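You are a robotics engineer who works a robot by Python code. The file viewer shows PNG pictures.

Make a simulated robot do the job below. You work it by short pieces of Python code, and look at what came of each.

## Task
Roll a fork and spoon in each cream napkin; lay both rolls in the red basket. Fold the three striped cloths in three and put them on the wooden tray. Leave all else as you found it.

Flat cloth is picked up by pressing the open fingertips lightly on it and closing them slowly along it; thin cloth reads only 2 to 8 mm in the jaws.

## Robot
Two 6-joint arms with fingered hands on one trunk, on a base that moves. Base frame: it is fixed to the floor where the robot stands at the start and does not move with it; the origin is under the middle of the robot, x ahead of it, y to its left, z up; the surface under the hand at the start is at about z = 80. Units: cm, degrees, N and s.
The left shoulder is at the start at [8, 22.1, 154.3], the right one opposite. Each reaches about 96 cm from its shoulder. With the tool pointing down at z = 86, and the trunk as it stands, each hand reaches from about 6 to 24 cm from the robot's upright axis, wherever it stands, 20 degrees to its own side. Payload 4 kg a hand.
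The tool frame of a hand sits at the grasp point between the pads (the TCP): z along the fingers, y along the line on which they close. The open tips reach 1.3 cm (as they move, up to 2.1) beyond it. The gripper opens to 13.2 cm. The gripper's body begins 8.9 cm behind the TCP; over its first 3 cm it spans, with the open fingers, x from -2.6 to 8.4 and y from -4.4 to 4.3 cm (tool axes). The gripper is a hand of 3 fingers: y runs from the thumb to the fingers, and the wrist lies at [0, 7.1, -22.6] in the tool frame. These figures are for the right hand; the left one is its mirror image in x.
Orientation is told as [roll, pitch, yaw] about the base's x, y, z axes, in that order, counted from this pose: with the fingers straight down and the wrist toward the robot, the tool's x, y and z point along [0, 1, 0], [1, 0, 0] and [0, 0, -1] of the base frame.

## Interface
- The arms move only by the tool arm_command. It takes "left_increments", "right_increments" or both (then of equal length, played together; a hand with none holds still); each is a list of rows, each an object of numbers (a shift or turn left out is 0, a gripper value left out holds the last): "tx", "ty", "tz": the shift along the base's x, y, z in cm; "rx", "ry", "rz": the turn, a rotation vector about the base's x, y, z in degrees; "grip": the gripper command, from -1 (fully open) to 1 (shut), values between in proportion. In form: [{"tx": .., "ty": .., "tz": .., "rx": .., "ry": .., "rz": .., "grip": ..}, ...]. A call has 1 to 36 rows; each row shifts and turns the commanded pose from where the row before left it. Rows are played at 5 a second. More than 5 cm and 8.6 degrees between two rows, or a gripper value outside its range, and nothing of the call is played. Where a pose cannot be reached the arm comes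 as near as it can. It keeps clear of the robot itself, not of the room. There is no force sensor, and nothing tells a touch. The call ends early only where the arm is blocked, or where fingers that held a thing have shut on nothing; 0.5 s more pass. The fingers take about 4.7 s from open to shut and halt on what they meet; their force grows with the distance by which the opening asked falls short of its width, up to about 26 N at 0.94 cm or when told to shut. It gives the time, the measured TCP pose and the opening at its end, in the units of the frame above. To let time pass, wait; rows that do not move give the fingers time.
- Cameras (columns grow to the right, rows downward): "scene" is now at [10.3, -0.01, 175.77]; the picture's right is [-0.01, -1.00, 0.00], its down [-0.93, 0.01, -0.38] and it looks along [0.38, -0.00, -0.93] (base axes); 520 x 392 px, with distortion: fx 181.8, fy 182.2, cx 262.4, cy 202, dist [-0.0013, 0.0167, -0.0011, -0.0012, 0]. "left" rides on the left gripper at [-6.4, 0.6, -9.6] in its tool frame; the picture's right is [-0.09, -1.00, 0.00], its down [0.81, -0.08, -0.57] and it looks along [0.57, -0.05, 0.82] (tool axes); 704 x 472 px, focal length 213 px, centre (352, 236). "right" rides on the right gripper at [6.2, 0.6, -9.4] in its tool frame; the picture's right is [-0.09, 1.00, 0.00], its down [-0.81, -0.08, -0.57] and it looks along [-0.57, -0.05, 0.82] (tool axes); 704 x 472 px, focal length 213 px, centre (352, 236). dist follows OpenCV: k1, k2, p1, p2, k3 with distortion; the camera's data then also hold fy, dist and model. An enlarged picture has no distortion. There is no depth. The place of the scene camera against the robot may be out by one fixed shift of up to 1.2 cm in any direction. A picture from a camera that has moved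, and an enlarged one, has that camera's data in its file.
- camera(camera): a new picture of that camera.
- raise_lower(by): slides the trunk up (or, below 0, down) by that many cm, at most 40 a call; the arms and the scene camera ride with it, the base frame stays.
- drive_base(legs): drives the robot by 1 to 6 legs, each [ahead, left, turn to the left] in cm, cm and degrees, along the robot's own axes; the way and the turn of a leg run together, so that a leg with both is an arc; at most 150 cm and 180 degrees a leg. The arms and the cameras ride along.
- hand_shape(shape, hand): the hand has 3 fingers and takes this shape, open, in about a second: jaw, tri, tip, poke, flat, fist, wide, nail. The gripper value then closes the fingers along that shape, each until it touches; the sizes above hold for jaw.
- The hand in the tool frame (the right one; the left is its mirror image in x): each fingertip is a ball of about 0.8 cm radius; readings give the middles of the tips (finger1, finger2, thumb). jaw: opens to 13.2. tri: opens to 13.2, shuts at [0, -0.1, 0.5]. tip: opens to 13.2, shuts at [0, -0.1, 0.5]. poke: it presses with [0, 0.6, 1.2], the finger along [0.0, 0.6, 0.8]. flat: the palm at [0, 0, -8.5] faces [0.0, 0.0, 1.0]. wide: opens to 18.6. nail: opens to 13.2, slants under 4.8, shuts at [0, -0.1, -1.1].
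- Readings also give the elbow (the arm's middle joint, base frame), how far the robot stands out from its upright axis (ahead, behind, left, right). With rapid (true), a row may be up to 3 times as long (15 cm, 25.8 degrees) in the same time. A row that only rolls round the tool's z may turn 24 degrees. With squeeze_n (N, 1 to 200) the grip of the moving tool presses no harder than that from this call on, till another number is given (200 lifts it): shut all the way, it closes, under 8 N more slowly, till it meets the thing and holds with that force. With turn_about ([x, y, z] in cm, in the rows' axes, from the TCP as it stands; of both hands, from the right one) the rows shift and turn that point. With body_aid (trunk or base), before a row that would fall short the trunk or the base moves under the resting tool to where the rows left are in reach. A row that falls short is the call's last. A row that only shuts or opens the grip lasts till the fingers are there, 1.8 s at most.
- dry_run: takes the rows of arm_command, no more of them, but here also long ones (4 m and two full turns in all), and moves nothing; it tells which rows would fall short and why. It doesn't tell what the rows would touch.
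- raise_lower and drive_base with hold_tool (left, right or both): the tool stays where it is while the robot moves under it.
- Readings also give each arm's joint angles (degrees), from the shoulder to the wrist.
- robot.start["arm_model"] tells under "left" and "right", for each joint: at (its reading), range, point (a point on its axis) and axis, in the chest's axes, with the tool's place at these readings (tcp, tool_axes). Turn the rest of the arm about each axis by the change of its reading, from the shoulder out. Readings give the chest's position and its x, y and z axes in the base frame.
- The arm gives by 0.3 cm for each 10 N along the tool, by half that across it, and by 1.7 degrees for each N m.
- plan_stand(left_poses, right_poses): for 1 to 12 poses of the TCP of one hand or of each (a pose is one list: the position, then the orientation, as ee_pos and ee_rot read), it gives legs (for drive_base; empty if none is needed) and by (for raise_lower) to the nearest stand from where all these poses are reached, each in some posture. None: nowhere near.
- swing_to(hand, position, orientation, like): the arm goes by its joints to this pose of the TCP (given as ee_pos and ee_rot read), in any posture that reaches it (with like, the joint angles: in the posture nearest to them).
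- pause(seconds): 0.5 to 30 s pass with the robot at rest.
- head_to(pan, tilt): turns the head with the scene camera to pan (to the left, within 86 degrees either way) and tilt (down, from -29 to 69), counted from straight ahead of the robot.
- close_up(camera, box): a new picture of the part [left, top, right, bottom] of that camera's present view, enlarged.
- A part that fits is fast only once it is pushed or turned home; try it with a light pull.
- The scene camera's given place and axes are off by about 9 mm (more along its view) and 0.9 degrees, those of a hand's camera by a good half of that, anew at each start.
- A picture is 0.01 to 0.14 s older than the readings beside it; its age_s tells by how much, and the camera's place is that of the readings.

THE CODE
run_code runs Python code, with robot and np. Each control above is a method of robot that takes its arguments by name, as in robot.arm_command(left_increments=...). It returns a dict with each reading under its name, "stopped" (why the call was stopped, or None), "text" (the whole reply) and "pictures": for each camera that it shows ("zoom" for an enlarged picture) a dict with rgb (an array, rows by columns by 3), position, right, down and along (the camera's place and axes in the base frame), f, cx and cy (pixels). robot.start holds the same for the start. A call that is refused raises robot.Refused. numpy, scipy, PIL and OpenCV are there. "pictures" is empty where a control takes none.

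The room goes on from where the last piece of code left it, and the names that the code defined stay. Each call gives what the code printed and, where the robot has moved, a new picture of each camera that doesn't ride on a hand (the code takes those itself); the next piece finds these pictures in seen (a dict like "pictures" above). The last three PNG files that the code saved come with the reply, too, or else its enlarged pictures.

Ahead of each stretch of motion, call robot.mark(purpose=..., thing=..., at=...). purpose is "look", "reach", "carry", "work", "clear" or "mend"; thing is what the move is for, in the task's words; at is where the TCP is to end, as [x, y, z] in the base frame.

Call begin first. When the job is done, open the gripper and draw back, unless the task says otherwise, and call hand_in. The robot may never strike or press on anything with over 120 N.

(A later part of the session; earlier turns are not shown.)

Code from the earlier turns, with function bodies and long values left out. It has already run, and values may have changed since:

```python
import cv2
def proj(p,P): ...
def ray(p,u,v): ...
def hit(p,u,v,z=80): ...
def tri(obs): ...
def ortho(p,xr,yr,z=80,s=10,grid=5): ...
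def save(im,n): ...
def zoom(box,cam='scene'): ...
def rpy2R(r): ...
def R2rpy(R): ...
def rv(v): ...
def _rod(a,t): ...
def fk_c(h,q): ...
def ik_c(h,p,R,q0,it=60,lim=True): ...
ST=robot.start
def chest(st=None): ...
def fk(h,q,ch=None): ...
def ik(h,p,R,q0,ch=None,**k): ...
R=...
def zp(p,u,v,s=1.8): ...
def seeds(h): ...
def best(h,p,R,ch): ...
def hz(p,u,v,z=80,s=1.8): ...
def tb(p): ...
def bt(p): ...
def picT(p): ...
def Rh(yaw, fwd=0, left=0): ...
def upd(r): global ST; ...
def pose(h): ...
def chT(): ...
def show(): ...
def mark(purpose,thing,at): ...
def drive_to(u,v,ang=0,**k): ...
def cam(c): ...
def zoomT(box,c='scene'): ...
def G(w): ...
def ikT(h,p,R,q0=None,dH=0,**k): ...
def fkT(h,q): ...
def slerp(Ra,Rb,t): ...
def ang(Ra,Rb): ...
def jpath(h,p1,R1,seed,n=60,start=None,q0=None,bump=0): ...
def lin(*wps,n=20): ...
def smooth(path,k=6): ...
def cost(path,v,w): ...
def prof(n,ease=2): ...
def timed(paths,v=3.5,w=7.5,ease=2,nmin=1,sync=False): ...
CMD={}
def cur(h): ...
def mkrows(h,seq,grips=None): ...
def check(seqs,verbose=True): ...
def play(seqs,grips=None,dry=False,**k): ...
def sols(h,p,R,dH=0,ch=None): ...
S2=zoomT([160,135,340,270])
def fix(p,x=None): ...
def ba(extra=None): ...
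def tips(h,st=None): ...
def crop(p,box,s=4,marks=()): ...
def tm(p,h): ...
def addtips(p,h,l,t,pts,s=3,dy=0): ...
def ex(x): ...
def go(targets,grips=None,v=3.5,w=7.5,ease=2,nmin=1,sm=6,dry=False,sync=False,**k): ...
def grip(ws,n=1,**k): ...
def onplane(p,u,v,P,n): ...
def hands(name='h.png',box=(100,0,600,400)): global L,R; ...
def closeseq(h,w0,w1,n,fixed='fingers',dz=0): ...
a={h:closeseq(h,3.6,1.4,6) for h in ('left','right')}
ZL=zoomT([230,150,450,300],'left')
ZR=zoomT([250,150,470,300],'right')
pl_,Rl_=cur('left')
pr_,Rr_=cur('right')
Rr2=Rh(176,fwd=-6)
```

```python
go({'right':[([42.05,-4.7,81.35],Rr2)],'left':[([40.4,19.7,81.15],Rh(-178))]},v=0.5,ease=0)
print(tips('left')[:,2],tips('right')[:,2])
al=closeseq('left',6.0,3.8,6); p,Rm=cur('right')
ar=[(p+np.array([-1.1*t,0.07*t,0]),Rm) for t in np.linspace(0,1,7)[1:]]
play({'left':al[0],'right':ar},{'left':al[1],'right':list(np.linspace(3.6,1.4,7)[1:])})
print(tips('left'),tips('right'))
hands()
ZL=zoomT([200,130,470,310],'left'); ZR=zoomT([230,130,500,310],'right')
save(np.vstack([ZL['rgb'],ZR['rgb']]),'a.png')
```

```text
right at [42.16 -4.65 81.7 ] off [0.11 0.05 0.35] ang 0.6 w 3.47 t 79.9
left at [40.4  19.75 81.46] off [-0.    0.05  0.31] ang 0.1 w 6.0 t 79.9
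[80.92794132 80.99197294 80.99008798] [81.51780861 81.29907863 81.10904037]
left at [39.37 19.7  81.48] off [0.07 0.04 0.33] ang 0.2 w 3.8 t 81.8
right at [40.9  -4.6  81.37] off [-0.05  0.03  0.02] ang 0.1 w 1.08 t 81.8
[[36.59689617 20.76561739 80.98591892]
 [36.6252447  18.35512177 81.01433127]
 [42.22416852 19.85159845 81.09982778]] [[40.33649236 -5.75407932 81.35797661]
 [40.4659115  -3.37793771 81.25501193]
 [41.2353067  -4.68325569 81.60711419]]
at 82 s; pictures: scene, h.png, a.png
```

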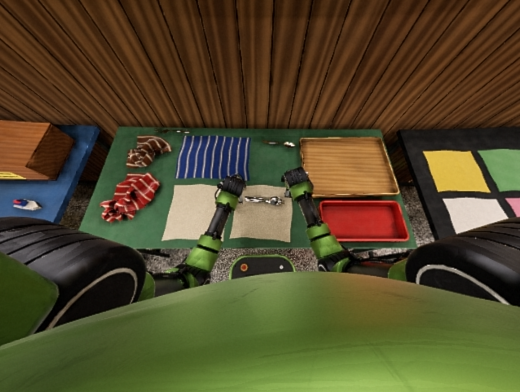

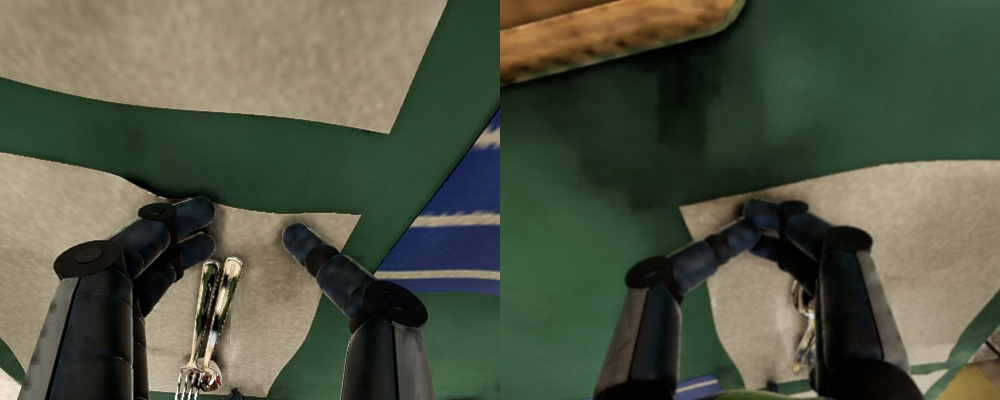

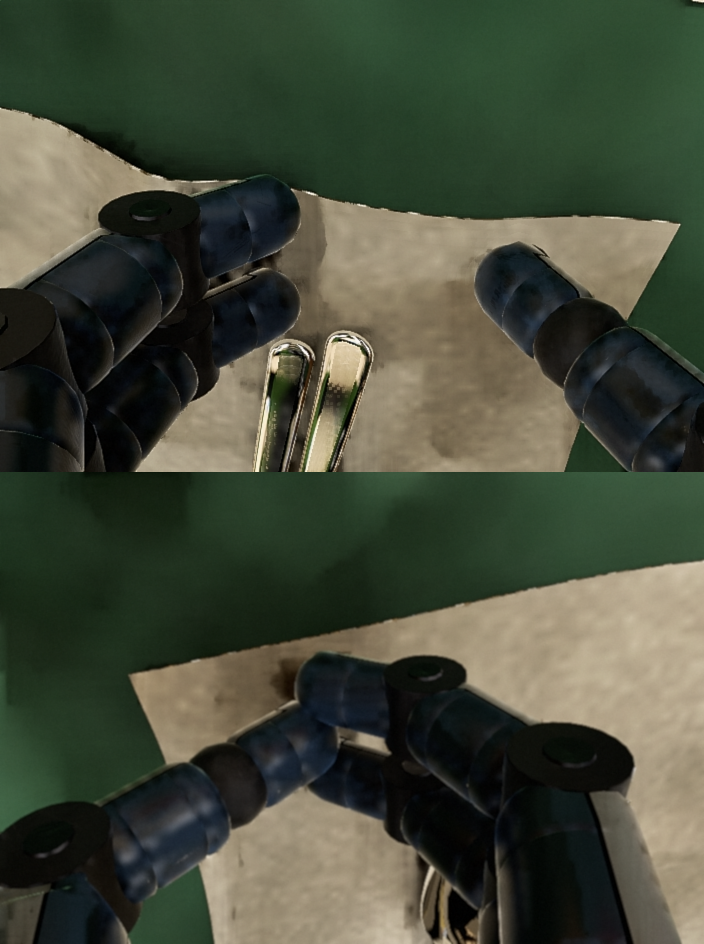

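```python
save(np.hstack([ortho(fix(L),(24,50),(8,26),z=80.3,s=28,grid=2),ortho(fix(R),(24,50),(-10,8),z=80.3,s=28,grid=2)]),'a.png')
S6=zoomT([220,170,310,245]); save(cv2.resize(S6['rgb'],None,fx=1.8,fy=1.8,interpolation=cv2.INTER_CUBIC),'b.png')
show(); print(ST['right_fingertips'],ST['left_fingertips'])
```

```text
left [39.37 19.7  81.48] [   0.2    0.  -177.9] w 3.8 jaw q [-17.6, -7.6, 0.0, 98.1, -15.0, -52.9, -155.9]
right [40.9  -4.6  81.37] [  0.4  -5.9 175.9] w 1.08 jaw q [-16.7, -2.2, 0.0, 93.4, -14.1, -59.9, -154.9]
robot [-6.92  6.54] 0.6 H 145.26 t 81.8
[[1.19, 0.48, 0.07], [-1.19, 0.51, 0.16], [0.06, -0.31, -0.27]] [[-1.17, 2.73, 0.49], [1.24, 2.79, 0.47], [-0.05, -2.86, 0.38]]
at 82 s; pictures: a.png, b.png
```

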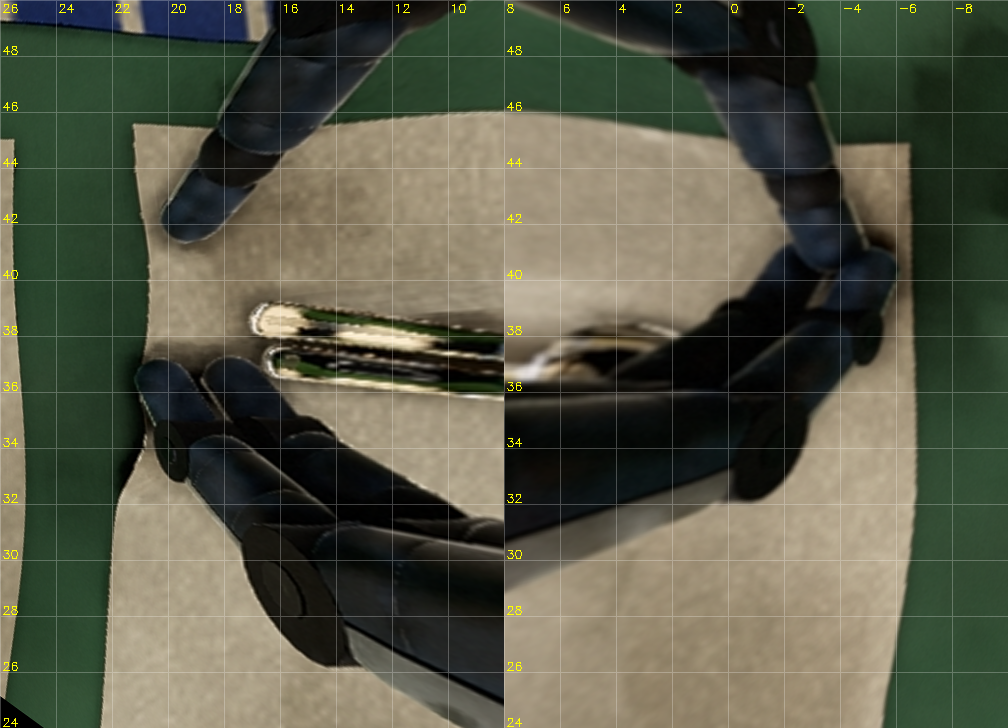

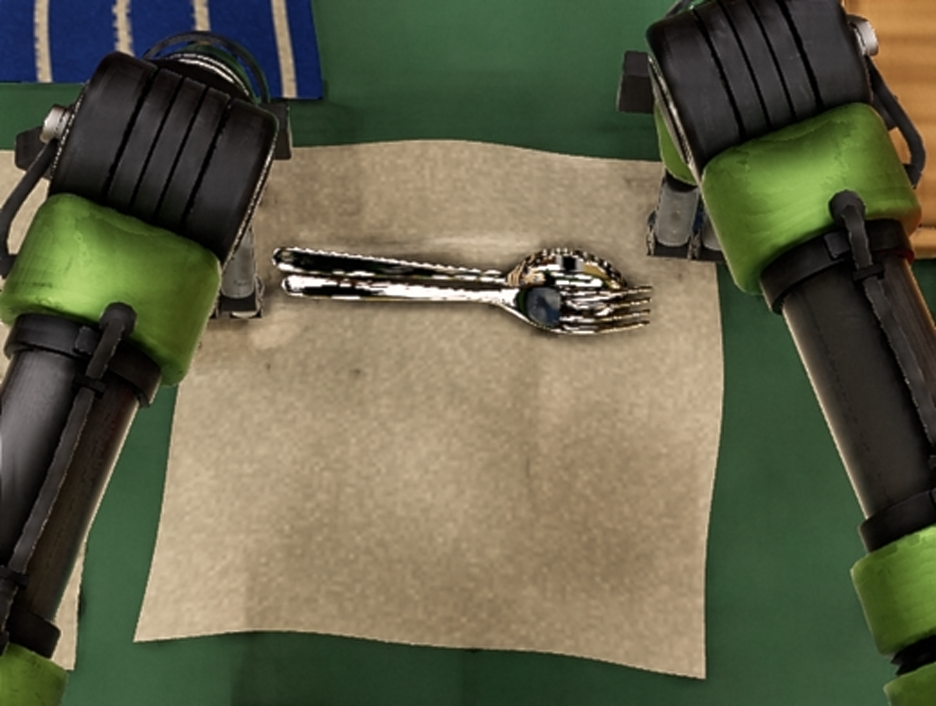

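```python
save(np.hstack([ortho(fix(S2),(10,50),(-10,26),z=80.3,s=15,grid=2),ortho(fix(S6),(10,50),(-10,26),z=80.3,s=15,grid=2)]),'a.png')
save(np.hstack([ortho(fix(L),(10,50),(4,28),z=80.3,s=20,grid=2),ortho(fix(R),(10,50),(-10,14),z=80.3,s=20,grid=2)]),'b.png')
```

```text
at 82 s; pictures: a.png, b.png
```

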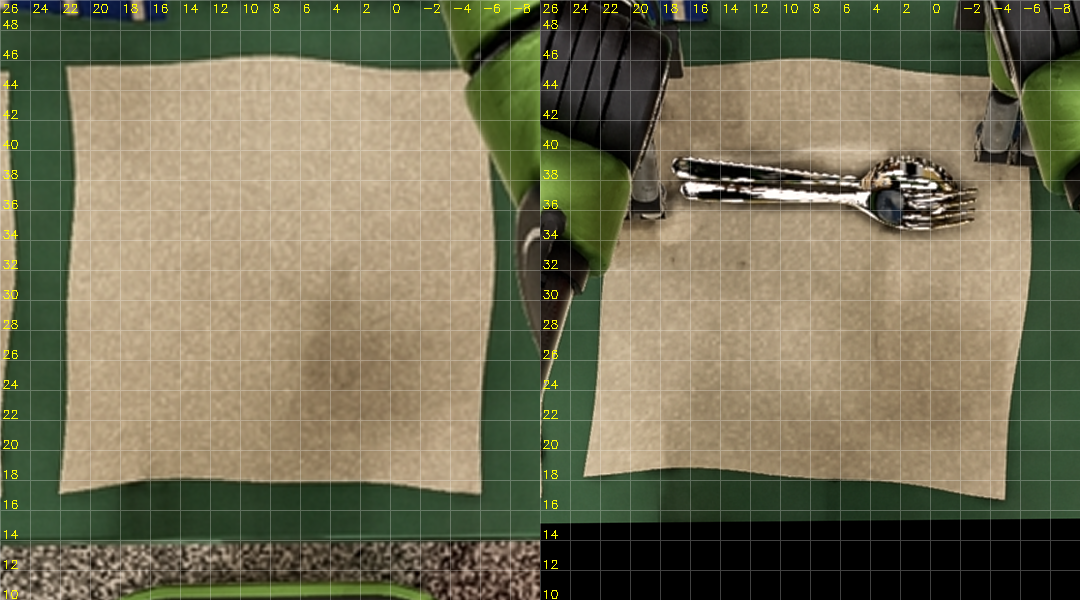

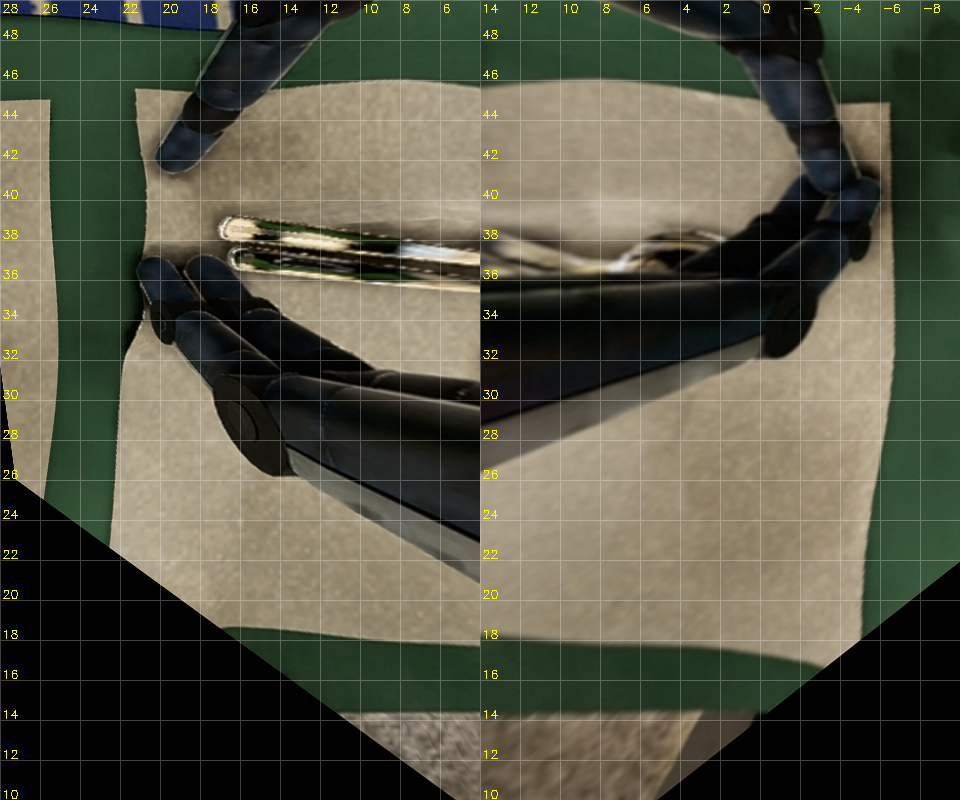

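```python
TH_OPEN=np.array([0,-7.54,0.4])
def at_tip(P,Rm,off): return (np.array(P,float)-Rm@off,Rm)
Rl_=Rh(-178,fwd=-3); Rr_=Rh(178,fwd=-3)
mark('mend','cream napkin',[37,-4.5,81.6])
go({'right':[(cur('right')[0]+[0,0,2],cur('right')[1])],'left':[(cur('left')[0]+[0,0,2],cur('left')[1])]},v=1.0,ease=0)
go({'right':[at_tip([44.2,-4.3,83],Rr_,TH_OPEN)],'left':[at_tip([44.8,19.3,83],Rl_,TH_OPEN)]},{'right':13.2,'left':13.2},v=0.4,ease=0,nmin=20)
print(tips('left'),tips('right'))
go({'right':[at_tip([44.2,-4.3,80.8],Rr_,TH_OPEN)],'left':[at_tip([44.8,19.3,80.95],Rl_,TH_OPEN)]},v=0.7,ease=1)
print(tips('left'),tips('right'))
hands('a.png')
go({'right':[at_tip([42.2,-4.3,80.8],Rr_,TH_OPEN)],'left':[at_tip([42.8,19.3,80.95],Rl_,TH_OPEN)]},v=0.35,ease=0)
print(tips('left'),tips('right'))
hands()
```

```text
right at [40.91 -4.58 83.46] off [-0.04  0.05  0.11] ang 0.1 w 1.56 t 82.9
left at [39.24 19.73 83.2 ] off [-0.06  0.07  0.05] ang 0.2 w 3.84 t 82.9
right at [36.57 -3.99 83.85] off [-0.12  0.05  0.06] ang 0.2 w 13.02 t 87.2
left at [37.21 19.08 83.81] off [-0.09  0.04  0.02] ang 0.4 w 13.11 t 87.2
[[29.781703   19.96193494 83.59866458]
 [29.8532307  17.62301268 83.6336849 ]
 [44.63679135 19.40214487 83.08594133]] [[29.10547725 -4.89870747 83.69766825]
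 [29.23770194 -2.6016925  83.73286536]
 [44.04728797 -4.31841702 83.15466243]]
right at [36.53 -3.96 81.66] off [-0.17  0.08  0.07] ang 0.2 w 13.02 t 88.7
left at [37.19 19.07 81.77] off [-0.1   0.03  0.03] ang 0.3 w 13.11 t 88.7
[[29.76480728 19.96718078 81.55866458]
 [29.83225268 17.62813723 81.5936849 ]
 [44.61889598 19.38146455 81.04594133]] [[29.06264188 -4.8733928  81.49470224]
 [29.1948051  -2.57637568 81.52999003]
 [44.00537705 -4.29313463 80.97772439]]
right at [34.61 -4.02 81.7 ] off [-0.08  0.01  0.11] ang 0.3 w 13.13 t 90.3
left at [35.16 19.06 81.78] off [-0.14  0.03  0.04] ang 0.2 w 13.11 t 90.3
[[27.72949208 19.96225673 81.57070331]
 [27.79674016 17.62314999 81.60164448]
 [42.58349802 19.37616898 81.05601051]] [[27.14950447 -4.93686043 81.50877179]
 [27.28154427 -2.639839   81.54424058]
 [42.09395232 -4.35666207 81.0438545 ]]
at 90 s; pictures: scene, a.png, h.png
```

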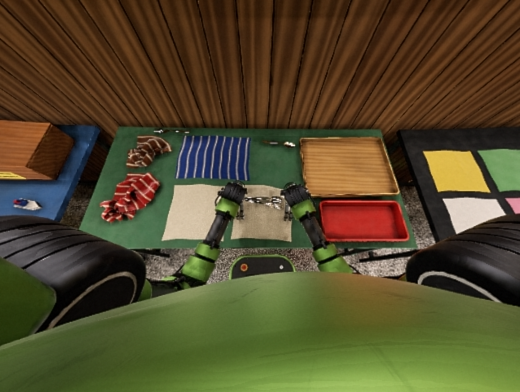

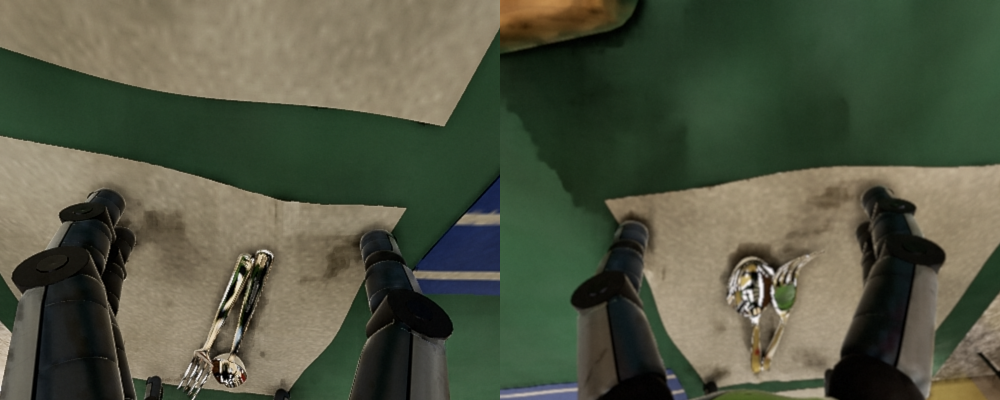

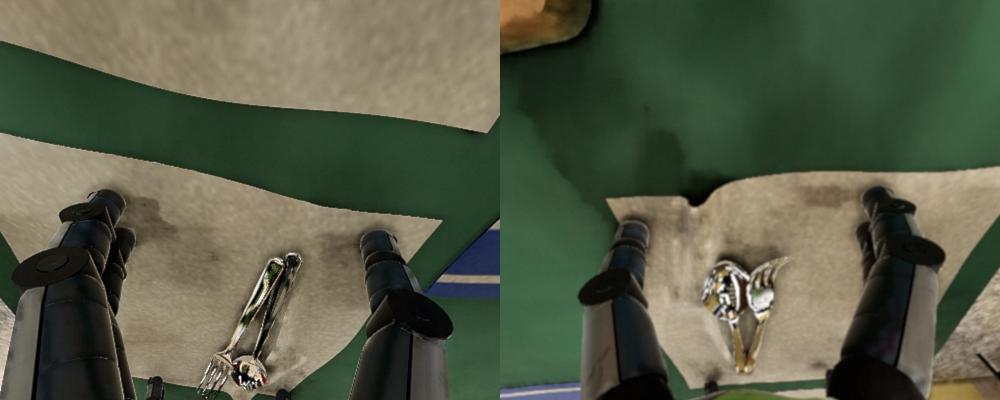

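```python
ZL=zoomT([330,160,600,400],'left'); ZR=zoomT([190,150,430,400],'right')
save(np.vstack([ZL['rgb'],ZR['rgb']]),'h.png')
save(np.hstack([ortho(fix(L),(26,50),(6,24),z=80.25,s=28,grid=2),ortho(fix(R),(26,50),(-10,8),z=80.25,s=28,grid=2)]),'a.png')
S7=zoomT([230,175,300,230]); save(cv2.resize(S7['rgb'],None,fx=1.8,fy=1.8,interpolation=cv2.INTER_CUBIC),'b.png')
```

```text
at 90 s; pictures: h.png, a.png, b.png
```

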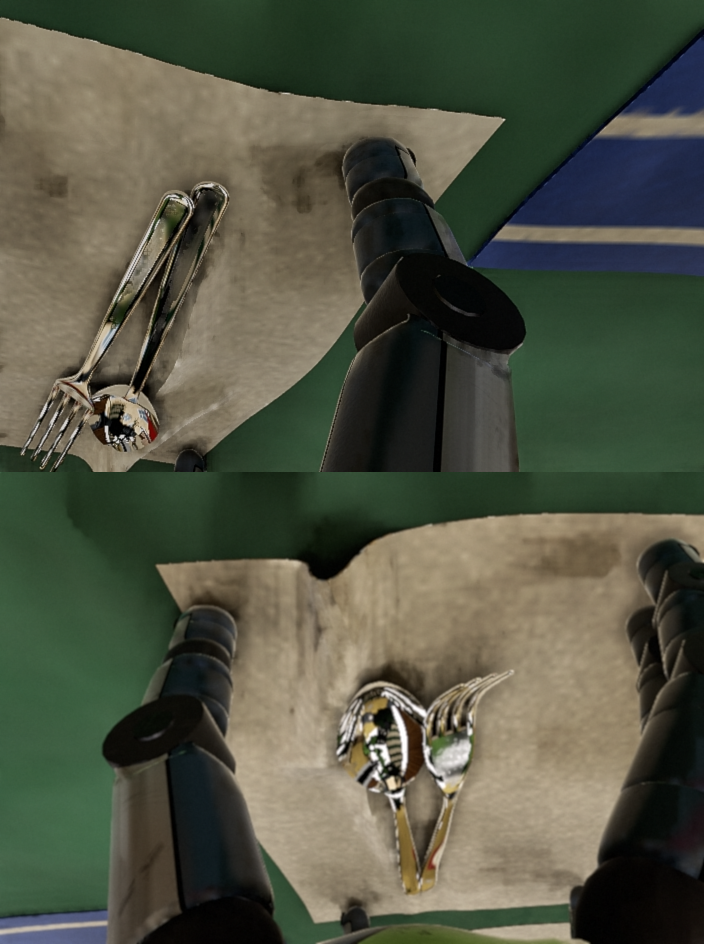

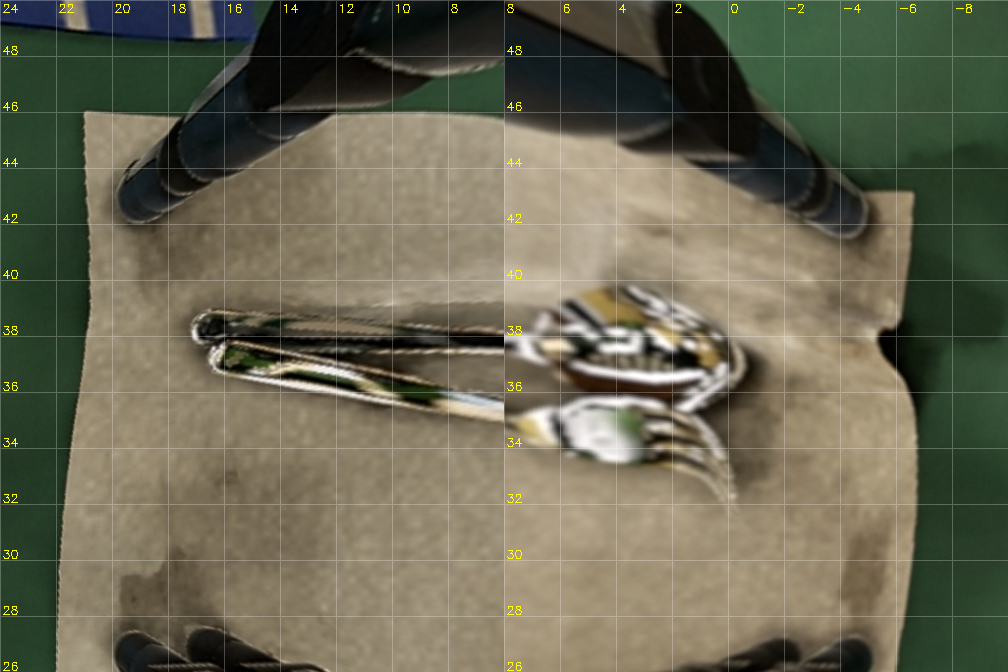

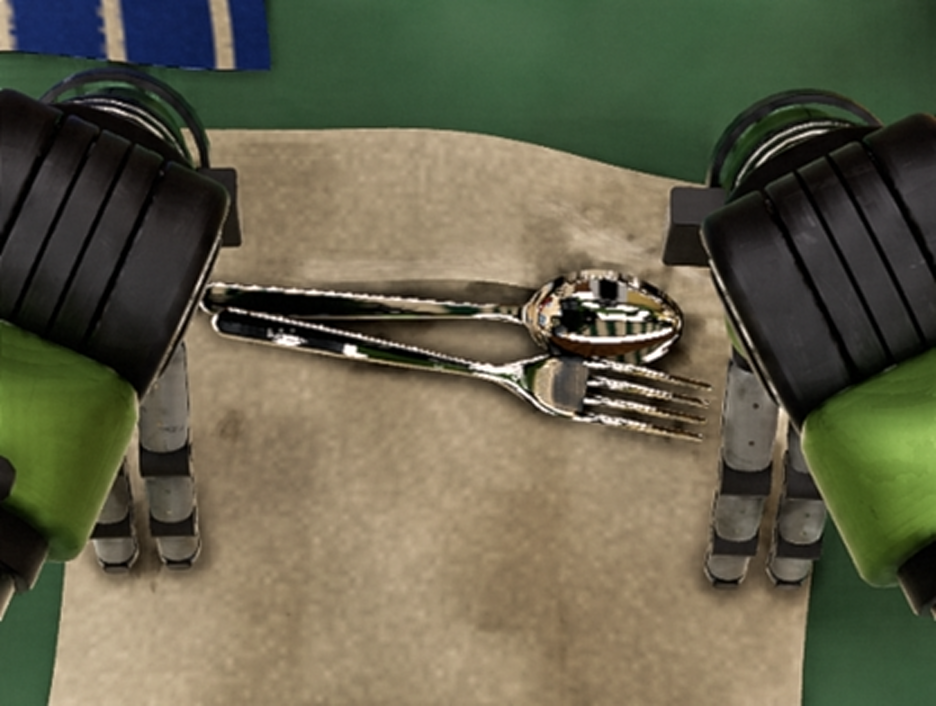

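```python
Rl_=Rh(-178,fwd=-2); Rr_=Rh(178,fwd=-2)
go({'right':[(cur('right')[0]+[0,0,2.6],cur('right')[1])],'left':[(cur('left')[0]+[0,0,2.6],cur('left')[1])]},v=1.0,ease=0)
go({'right':[([42.5,-4.5,84],Rr_)],'left':[([43.5,19.2,84],Rl_)]},{'right':4.6,'left':4.6},v=0.5,ease=0,nmin=15)
hands()
save(np.hstack([ortho(fix(L),(26,50),(6,24),z=80.25,s=28,grid=2),ortho(fix(R),(26,50),(-10,8),z=80.25,s=28,grid=2)]),'a.png')
print(ST['right_fingertips'],ST['left_fingertips'])
```

```text
right at [34.51 -4.03 84.17] off [-0.19  0.   -0.02] ang 0.2 w 13.11 t 91.4
left at [35.15 19.06 84.36] off [-0.15  0.02  0.02] ang 0.3 w 13.11 t 91.4
right at [42.31 -4.45 84.01] off [-0.19  0.05  0.01] ang 0.4 w 4.53 t 95.4
left at [43.41 19.16 84.06] off [-0.09 -0.04  0.06] ang 0.3 w 4.6 t 95.4
[[1.18, 3.16, 0.48], [-1.23, 3.07, 0.51], [-0.01, -3.17, 0.46]] [[-1.18, 3.14, 0.58], [1.23, 3.09, 0.56], [0.03, -3.16, 0.36]]
at 95 s; pictures: scene, h.png, a.png
```

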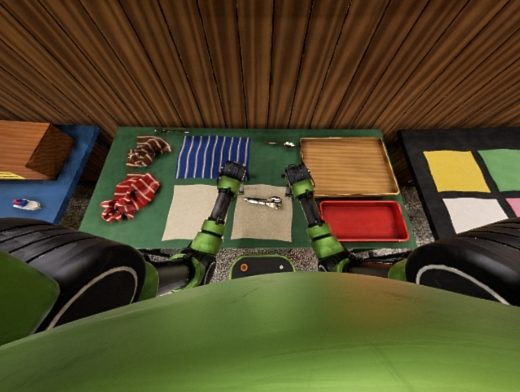

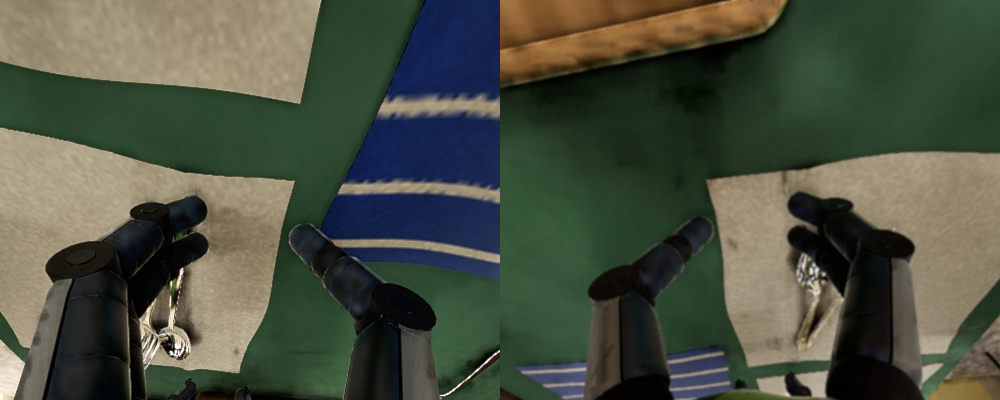

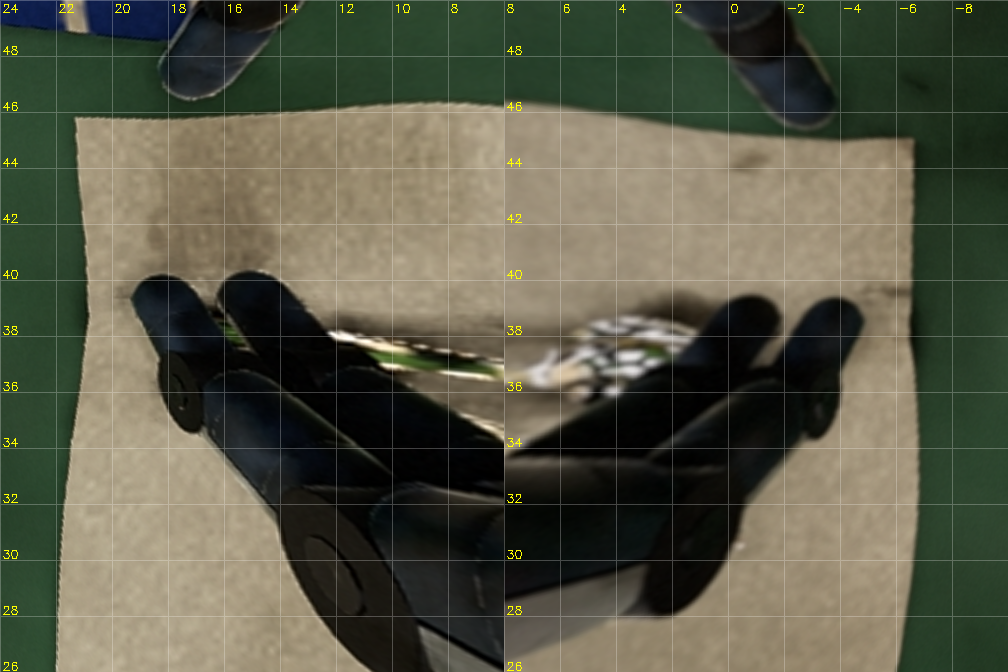

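```python
CMD.clear()
mark('work','cream napkin',[40.5,-4.6,81.3])
go({'right':[([42.7,-4.6,81.2],Rr_)],'left':[([43.45,19.3,81.2],Rl_)]},v=0.9,ease=1)
print(tips('left'),tips('right'))
a={h:closeseq(h,4.6,2.0,7) for h in ('left','right')}
play({h:a[h][0] for h in a},{h:a[h][1] for h in a})
print(tips('left'),tips('right'))
hands()
def zz(name='a.png'):
    global ZL,ZR
    ZL=zoomT([230,130,470,290],'left'); ZR=zoomT([230,130,470,290],'right'); save(np.vstack([ZL['rgb'],ZR['rgb']]),name)
zz()
```

```text
right at [42.75 -4.58 81.47] off [0.05 0.02 0.27] ang 0.7 w 4.53 t 97.0
left at [43.49 19.27 81.49] off [ 0.04 -0.03  0.29] ang 0.6 w 4.6 t 97.0
[[40.30642216 20.36145286 81.00959095]
 [40.4238927  17.95372241 81.01548544]
 [46.52883765 19.3639299  80.98975637]] [[39.5390183  -5.64872376 81.06466027]
 [39.7085023  -3.24286962 81.04913443]
 [45.81430693 -4.64640012 80.9297532 ]]
left at [42.14 19.26 81.54] off [-0.01  0.    0.29] ang 0.5 w 2.07 t 99.8
right at [41.4  -4.55 81.46] off [0.   0.   0.21] ang 0.4 w 1.38 t 99.8
[[40.32422585 20.38509288 81.10720509]
 [40.45743707 17.97755514 81.15836001]
 [44.11068105 19.25618818 81.08415802]] [[39.98190228 -5.64518974 80.99973862]
 [40.03059718 -3.26542378 80.99319929]
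 [42.76982918 -4.62770809 81.03430299]]
at 100 s; pictures: scene, h.png, a.png
```

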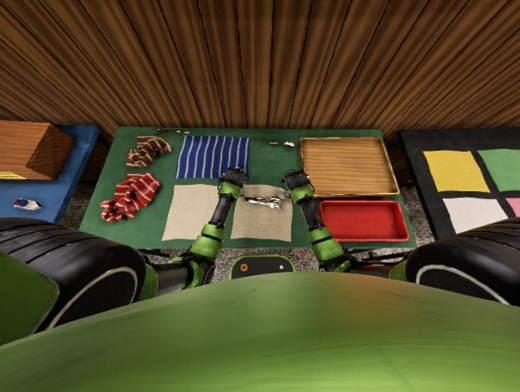

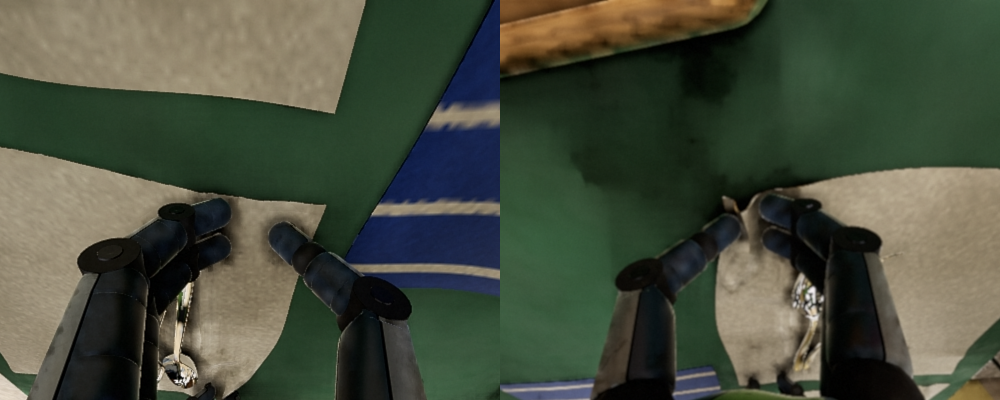

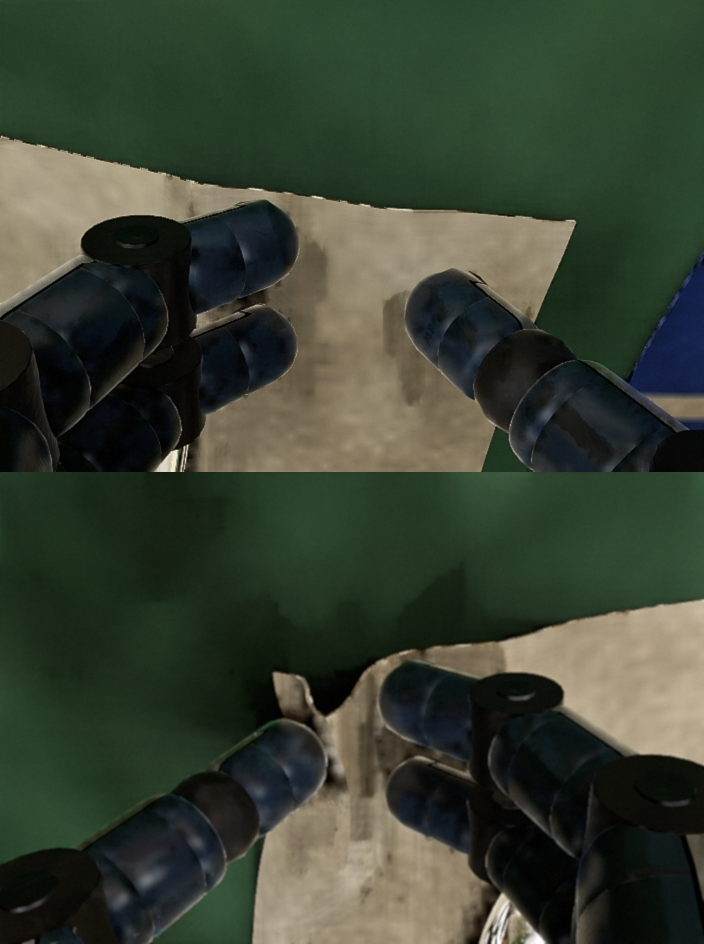

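```python
Rl_=Rh(-178,fwd=-4)
pl_,Rl0=cur('left')
ar=closeseq('right',2.0,0,5)
sl=[(pl_+[0,0,min(1.2,0.6*(i+1))],Rl0) for i in range(2)]+[(pl_+[0.43*(i+1),0,1.2],slerp(Rl0,Rl_,(i+1)/3)) for i in range(3)]
play({'right':ar[0],'left':sl},{'right':ar[1],'left':[None,None,4.6,4.6,4.6]})
print(ST['right_fingertips'],ST['left_fingertips'])
hands(); zz()
save(np.hstack([ortho(fix(L),(26,50),(6,24),z=80.25,s=28,grid=2),ortho(fix(R),(26,50),(-10,8),z=80.25,s=28,grid=2)]),'b.png')
```

```text
right at [40.43 -4.56 81.49] off [ 0.03 -0.04  0.21] ang 0.4 w 0.67 t 101.5
left at [43.42 19.34 82.51] off [-0.02  0.09  0.06] ang 0.5 w 4.55 t 101.5
[[1.15, 0.53, 0.33], [-1.24, 0.71, 0.31], [0.01, -0.49, 0.02]] [[-1.22, 3.07, 0.48], [1.14, 3.14, 0.54], [0.07, -3.16, 0.41]]
at 102 s; pictures: scene, h.png, a.png, b.png
```

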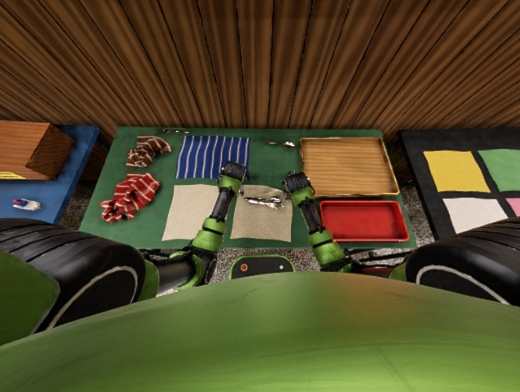

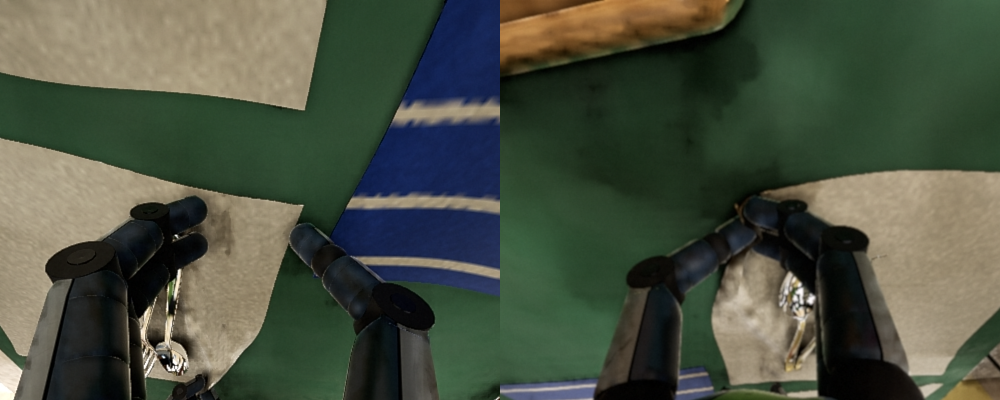

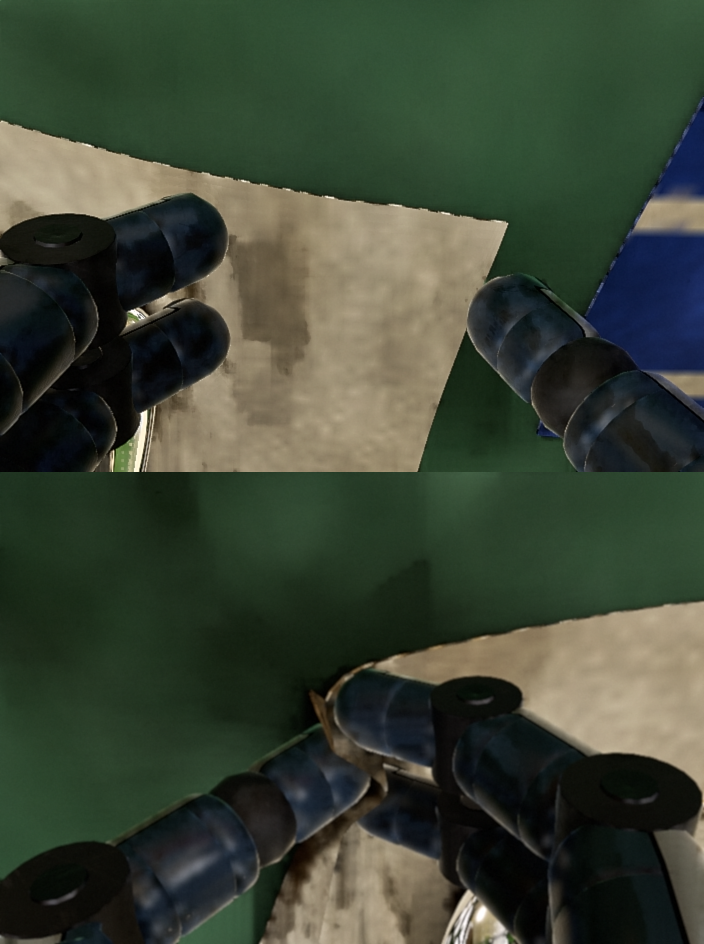

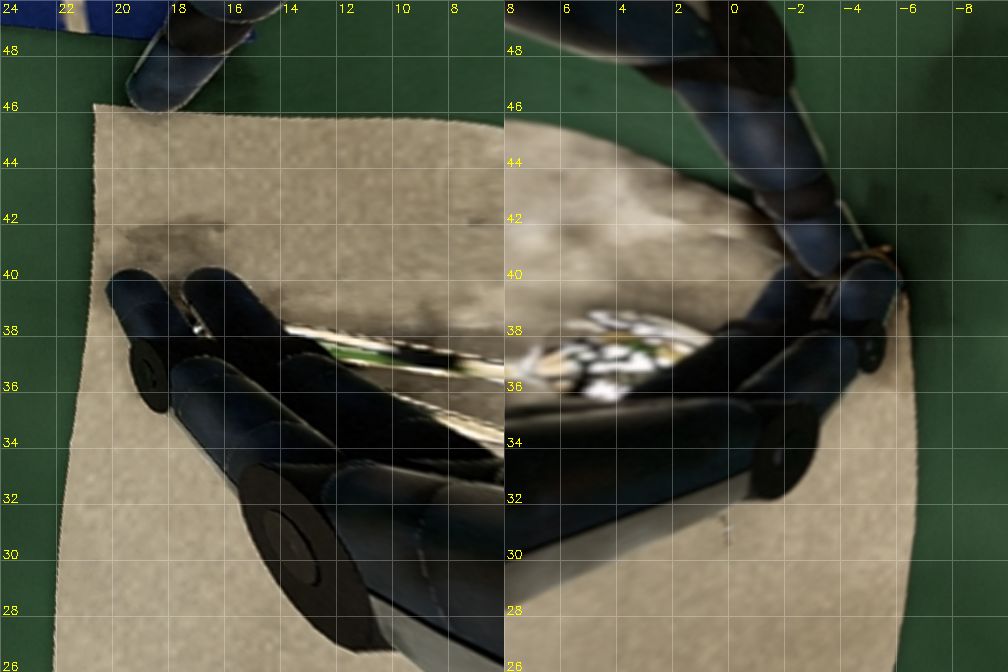

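```python
Rl_=Rh(-178,fwd=-3.3)
go({'left':[([43.9,18.7,82.3],Rl_),([43.9,18.7,81.22],Rl_)]},v=0.6,ease=0)
print(tips('left'))
a=closeseq('left',4.6,2.0,7)
play({'left':a[0]},{'left':a[1]})
print(tips('left'))
hands(); zz()
```

```text
left at [44.03 18.72 81.6 ] off [0.13 0.02 0.38] ang 0.5 w 4.53 t 102.6
[[40.90023346 19.85114009 81.29524071]
 [40.89623104 17.49045871 81.22266382]
 [47.14212415 18.7650287  81.07037953]]
left at [42.63 18.71 81.3 ] off [0.03 0.06 0.01] ang 0.5 w 1.63 t 104.6
[[41.35824886 19.87710393 81.00914873]
 [41.35126215 17.45557394 81.03246528]
 [43.71292791 18.75424061 81.12941739]]
at 105 s; pictures: scene, h.png, a.png
```

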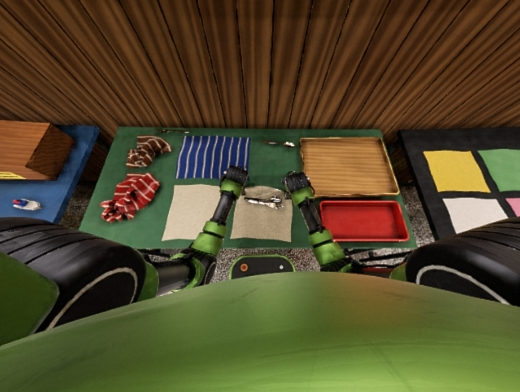

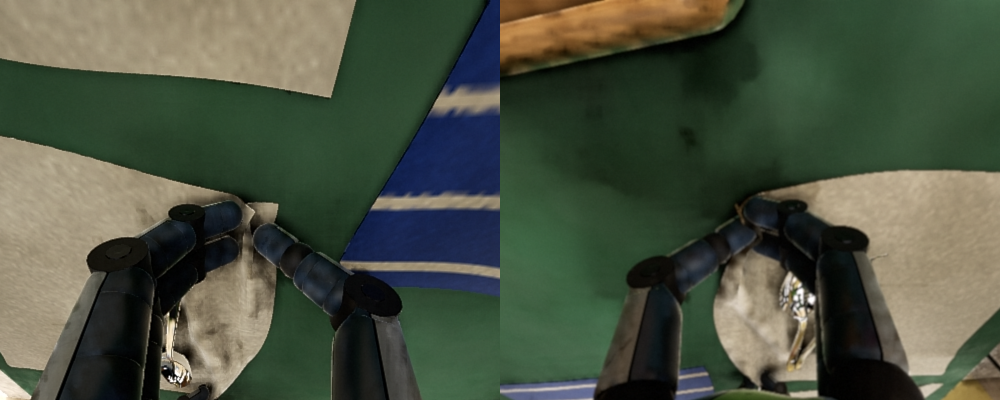

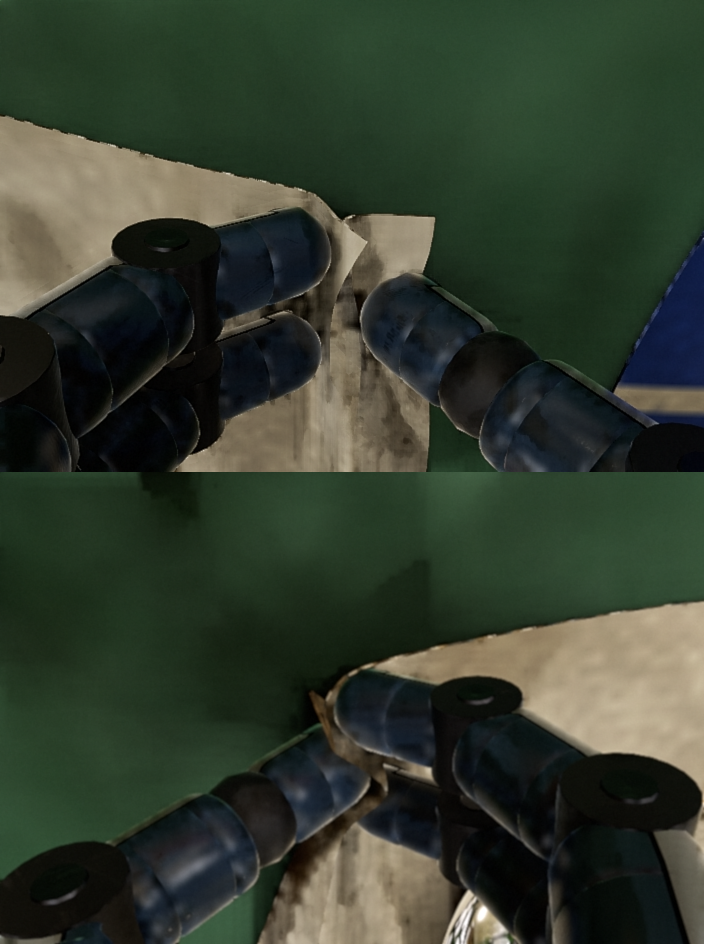

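```python
p,Rm=cur('left')
play({'left':[(p+[-0.2*(i+1),0,0],Rm) for i in range(3)]},{'left':[1.3,0.6,0]})
grip({'left':0})
print(ST['left_fingertips'])
mark('work','cream napkin',[37,-4.6,84])
go({'left':[([41.2,18.7,84.0],Rh(-178,fwd=0))],'right':[([40.3,-4.6,84.0],Rh(178,fwd=0))]},v=0.8,ease=1)
hands(); zz()
def sc(box=(230,175,300,230),name='b.png'):
    global S
    S=zoomT(box); save(cv2.resize(S['rgb'],None,fx=1.8,fy=1.8,interpolation=cv2.INTER_CUBIC),name)
sc()
```

```text
left at [42.01 18.71 81.28] off [ 0.01  0.06 -0.01] ang 0.5 w 0.71 t 105.9
left at [41.99 18.7  81.29] off [-0.01  0.05 -0.  ] ang 0.5 w 0.69 t 106.2
[[-1.18, 0.46, 0.29], [1.14, 0.58, 0.29], [0.04, -0.49, 0.0]]
left at [41.16 18.77 83.97] off [-0.04  0.07 -0.03] ang 0.5 w 0.62 t 107.6
right at [40.31 -4.57 84.16] off [0.01 0.03 0.16] ang 0.4 w 0.67 t 107.6
at 108 s; pictures: scene, h.png, a.png, b.png
```

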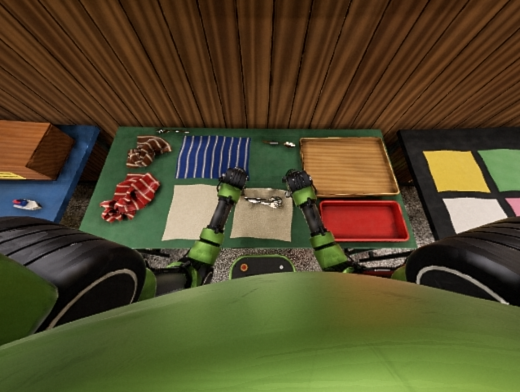

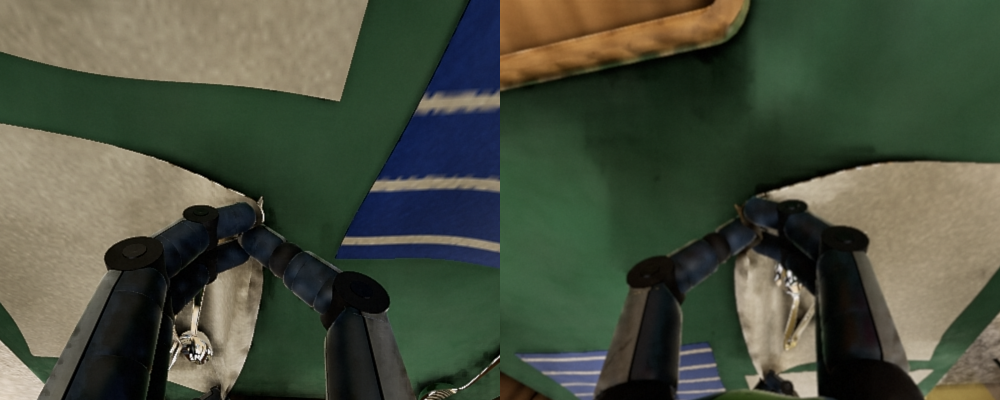

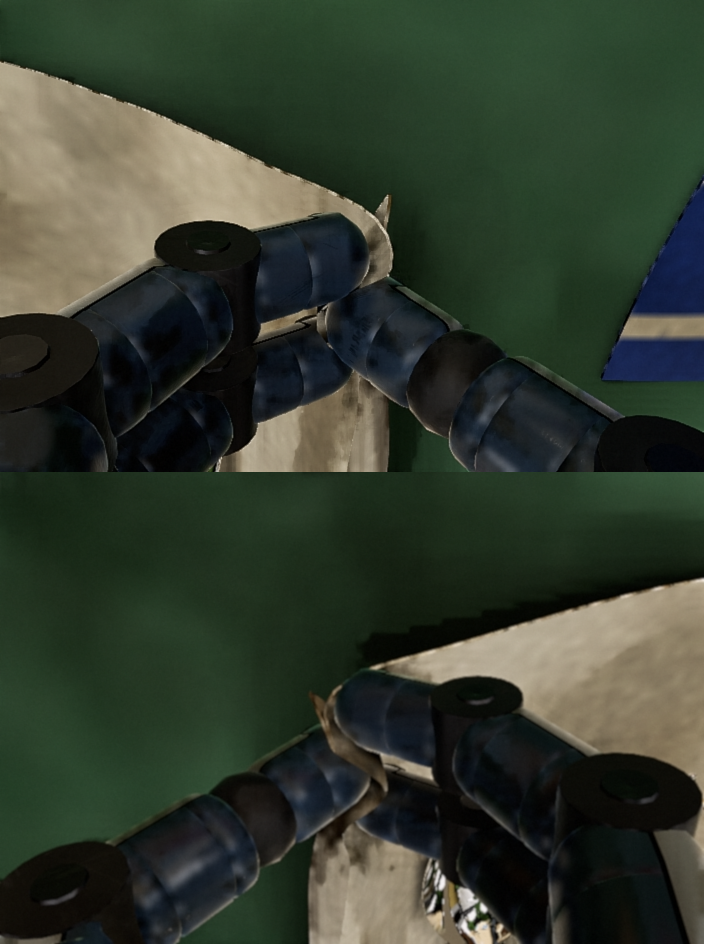

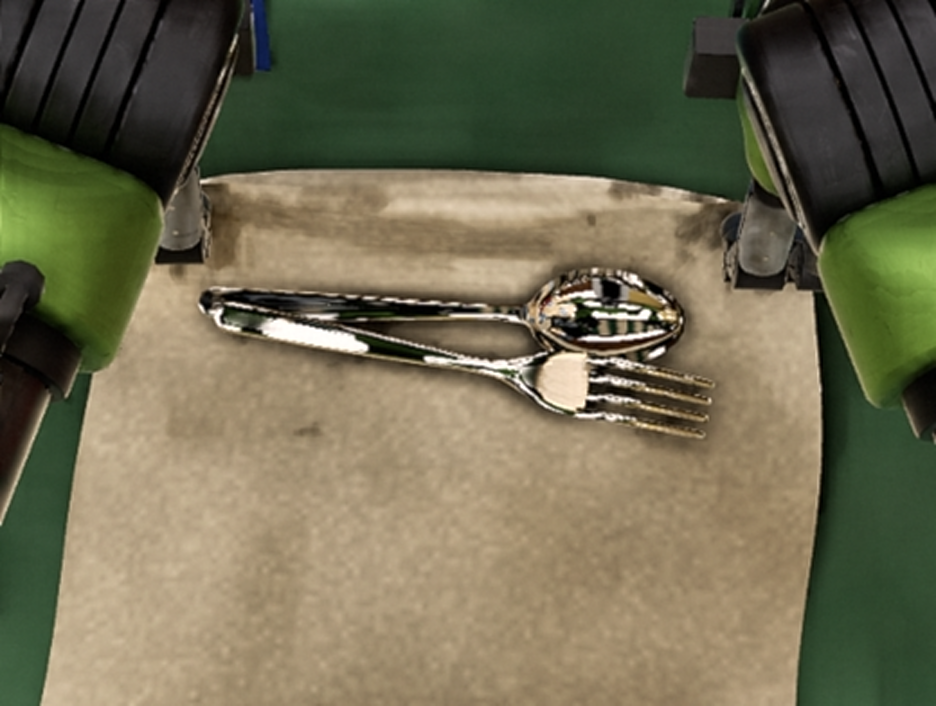

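```python
go({'left':[([38.3,19.2,85.3],Rh(-178,fwd=12))],'right':[([37.5,-5.0,85.3],Rh(178,fwd=12))]},v=0.7,w=3,ease=1)
hands(); sc(name='a.png')
go({'left':[([35.3,19.2,84.3],Rh(-178,fwd=25))],'right':[([34.3,-5.0,84.5],Rh(178,fwd=25))]},v=0.7,w=3,ease=1)
hands(); sc()
show()
```

```text
left at [38.28 19.21 85.36] off [-0.02  0.01  0.06] ang 0.4 w 0.62 t 109.3
right at [37.55 -4.93 85.46] off [0.05 0.07 0.16] ang 0.4 w 0.67 t 109.3
left at [35.28 19.23 84.37] off [-0.02  0.03  0.07] ang 0.5 w 0.62 t 111.0
right at [34.34 -4.91 84.7 ] off [0.04 0.09 0.2 ] ang 0.3 w 0.67 t 111.0
left [35.28 19.23 84.37] [   0.5   24.9 -178.2] w 0.62 jaw q [-29.1, -24.6, 0.0, 108.0, -53.7, -33.9, -117.4]
right [34.34 -4.91 84.7 ] [ -1.1  25.1 178. ] w 0.67 jaw q [-30.2, -26.7, 0.0, 109.7, -56.1, -35.5, -113.7]
robot [-6.92  6.54] 0.6 H 145.26 t 111.0
at 111 s; pictures: scene, a.png, h.png, b.png
```

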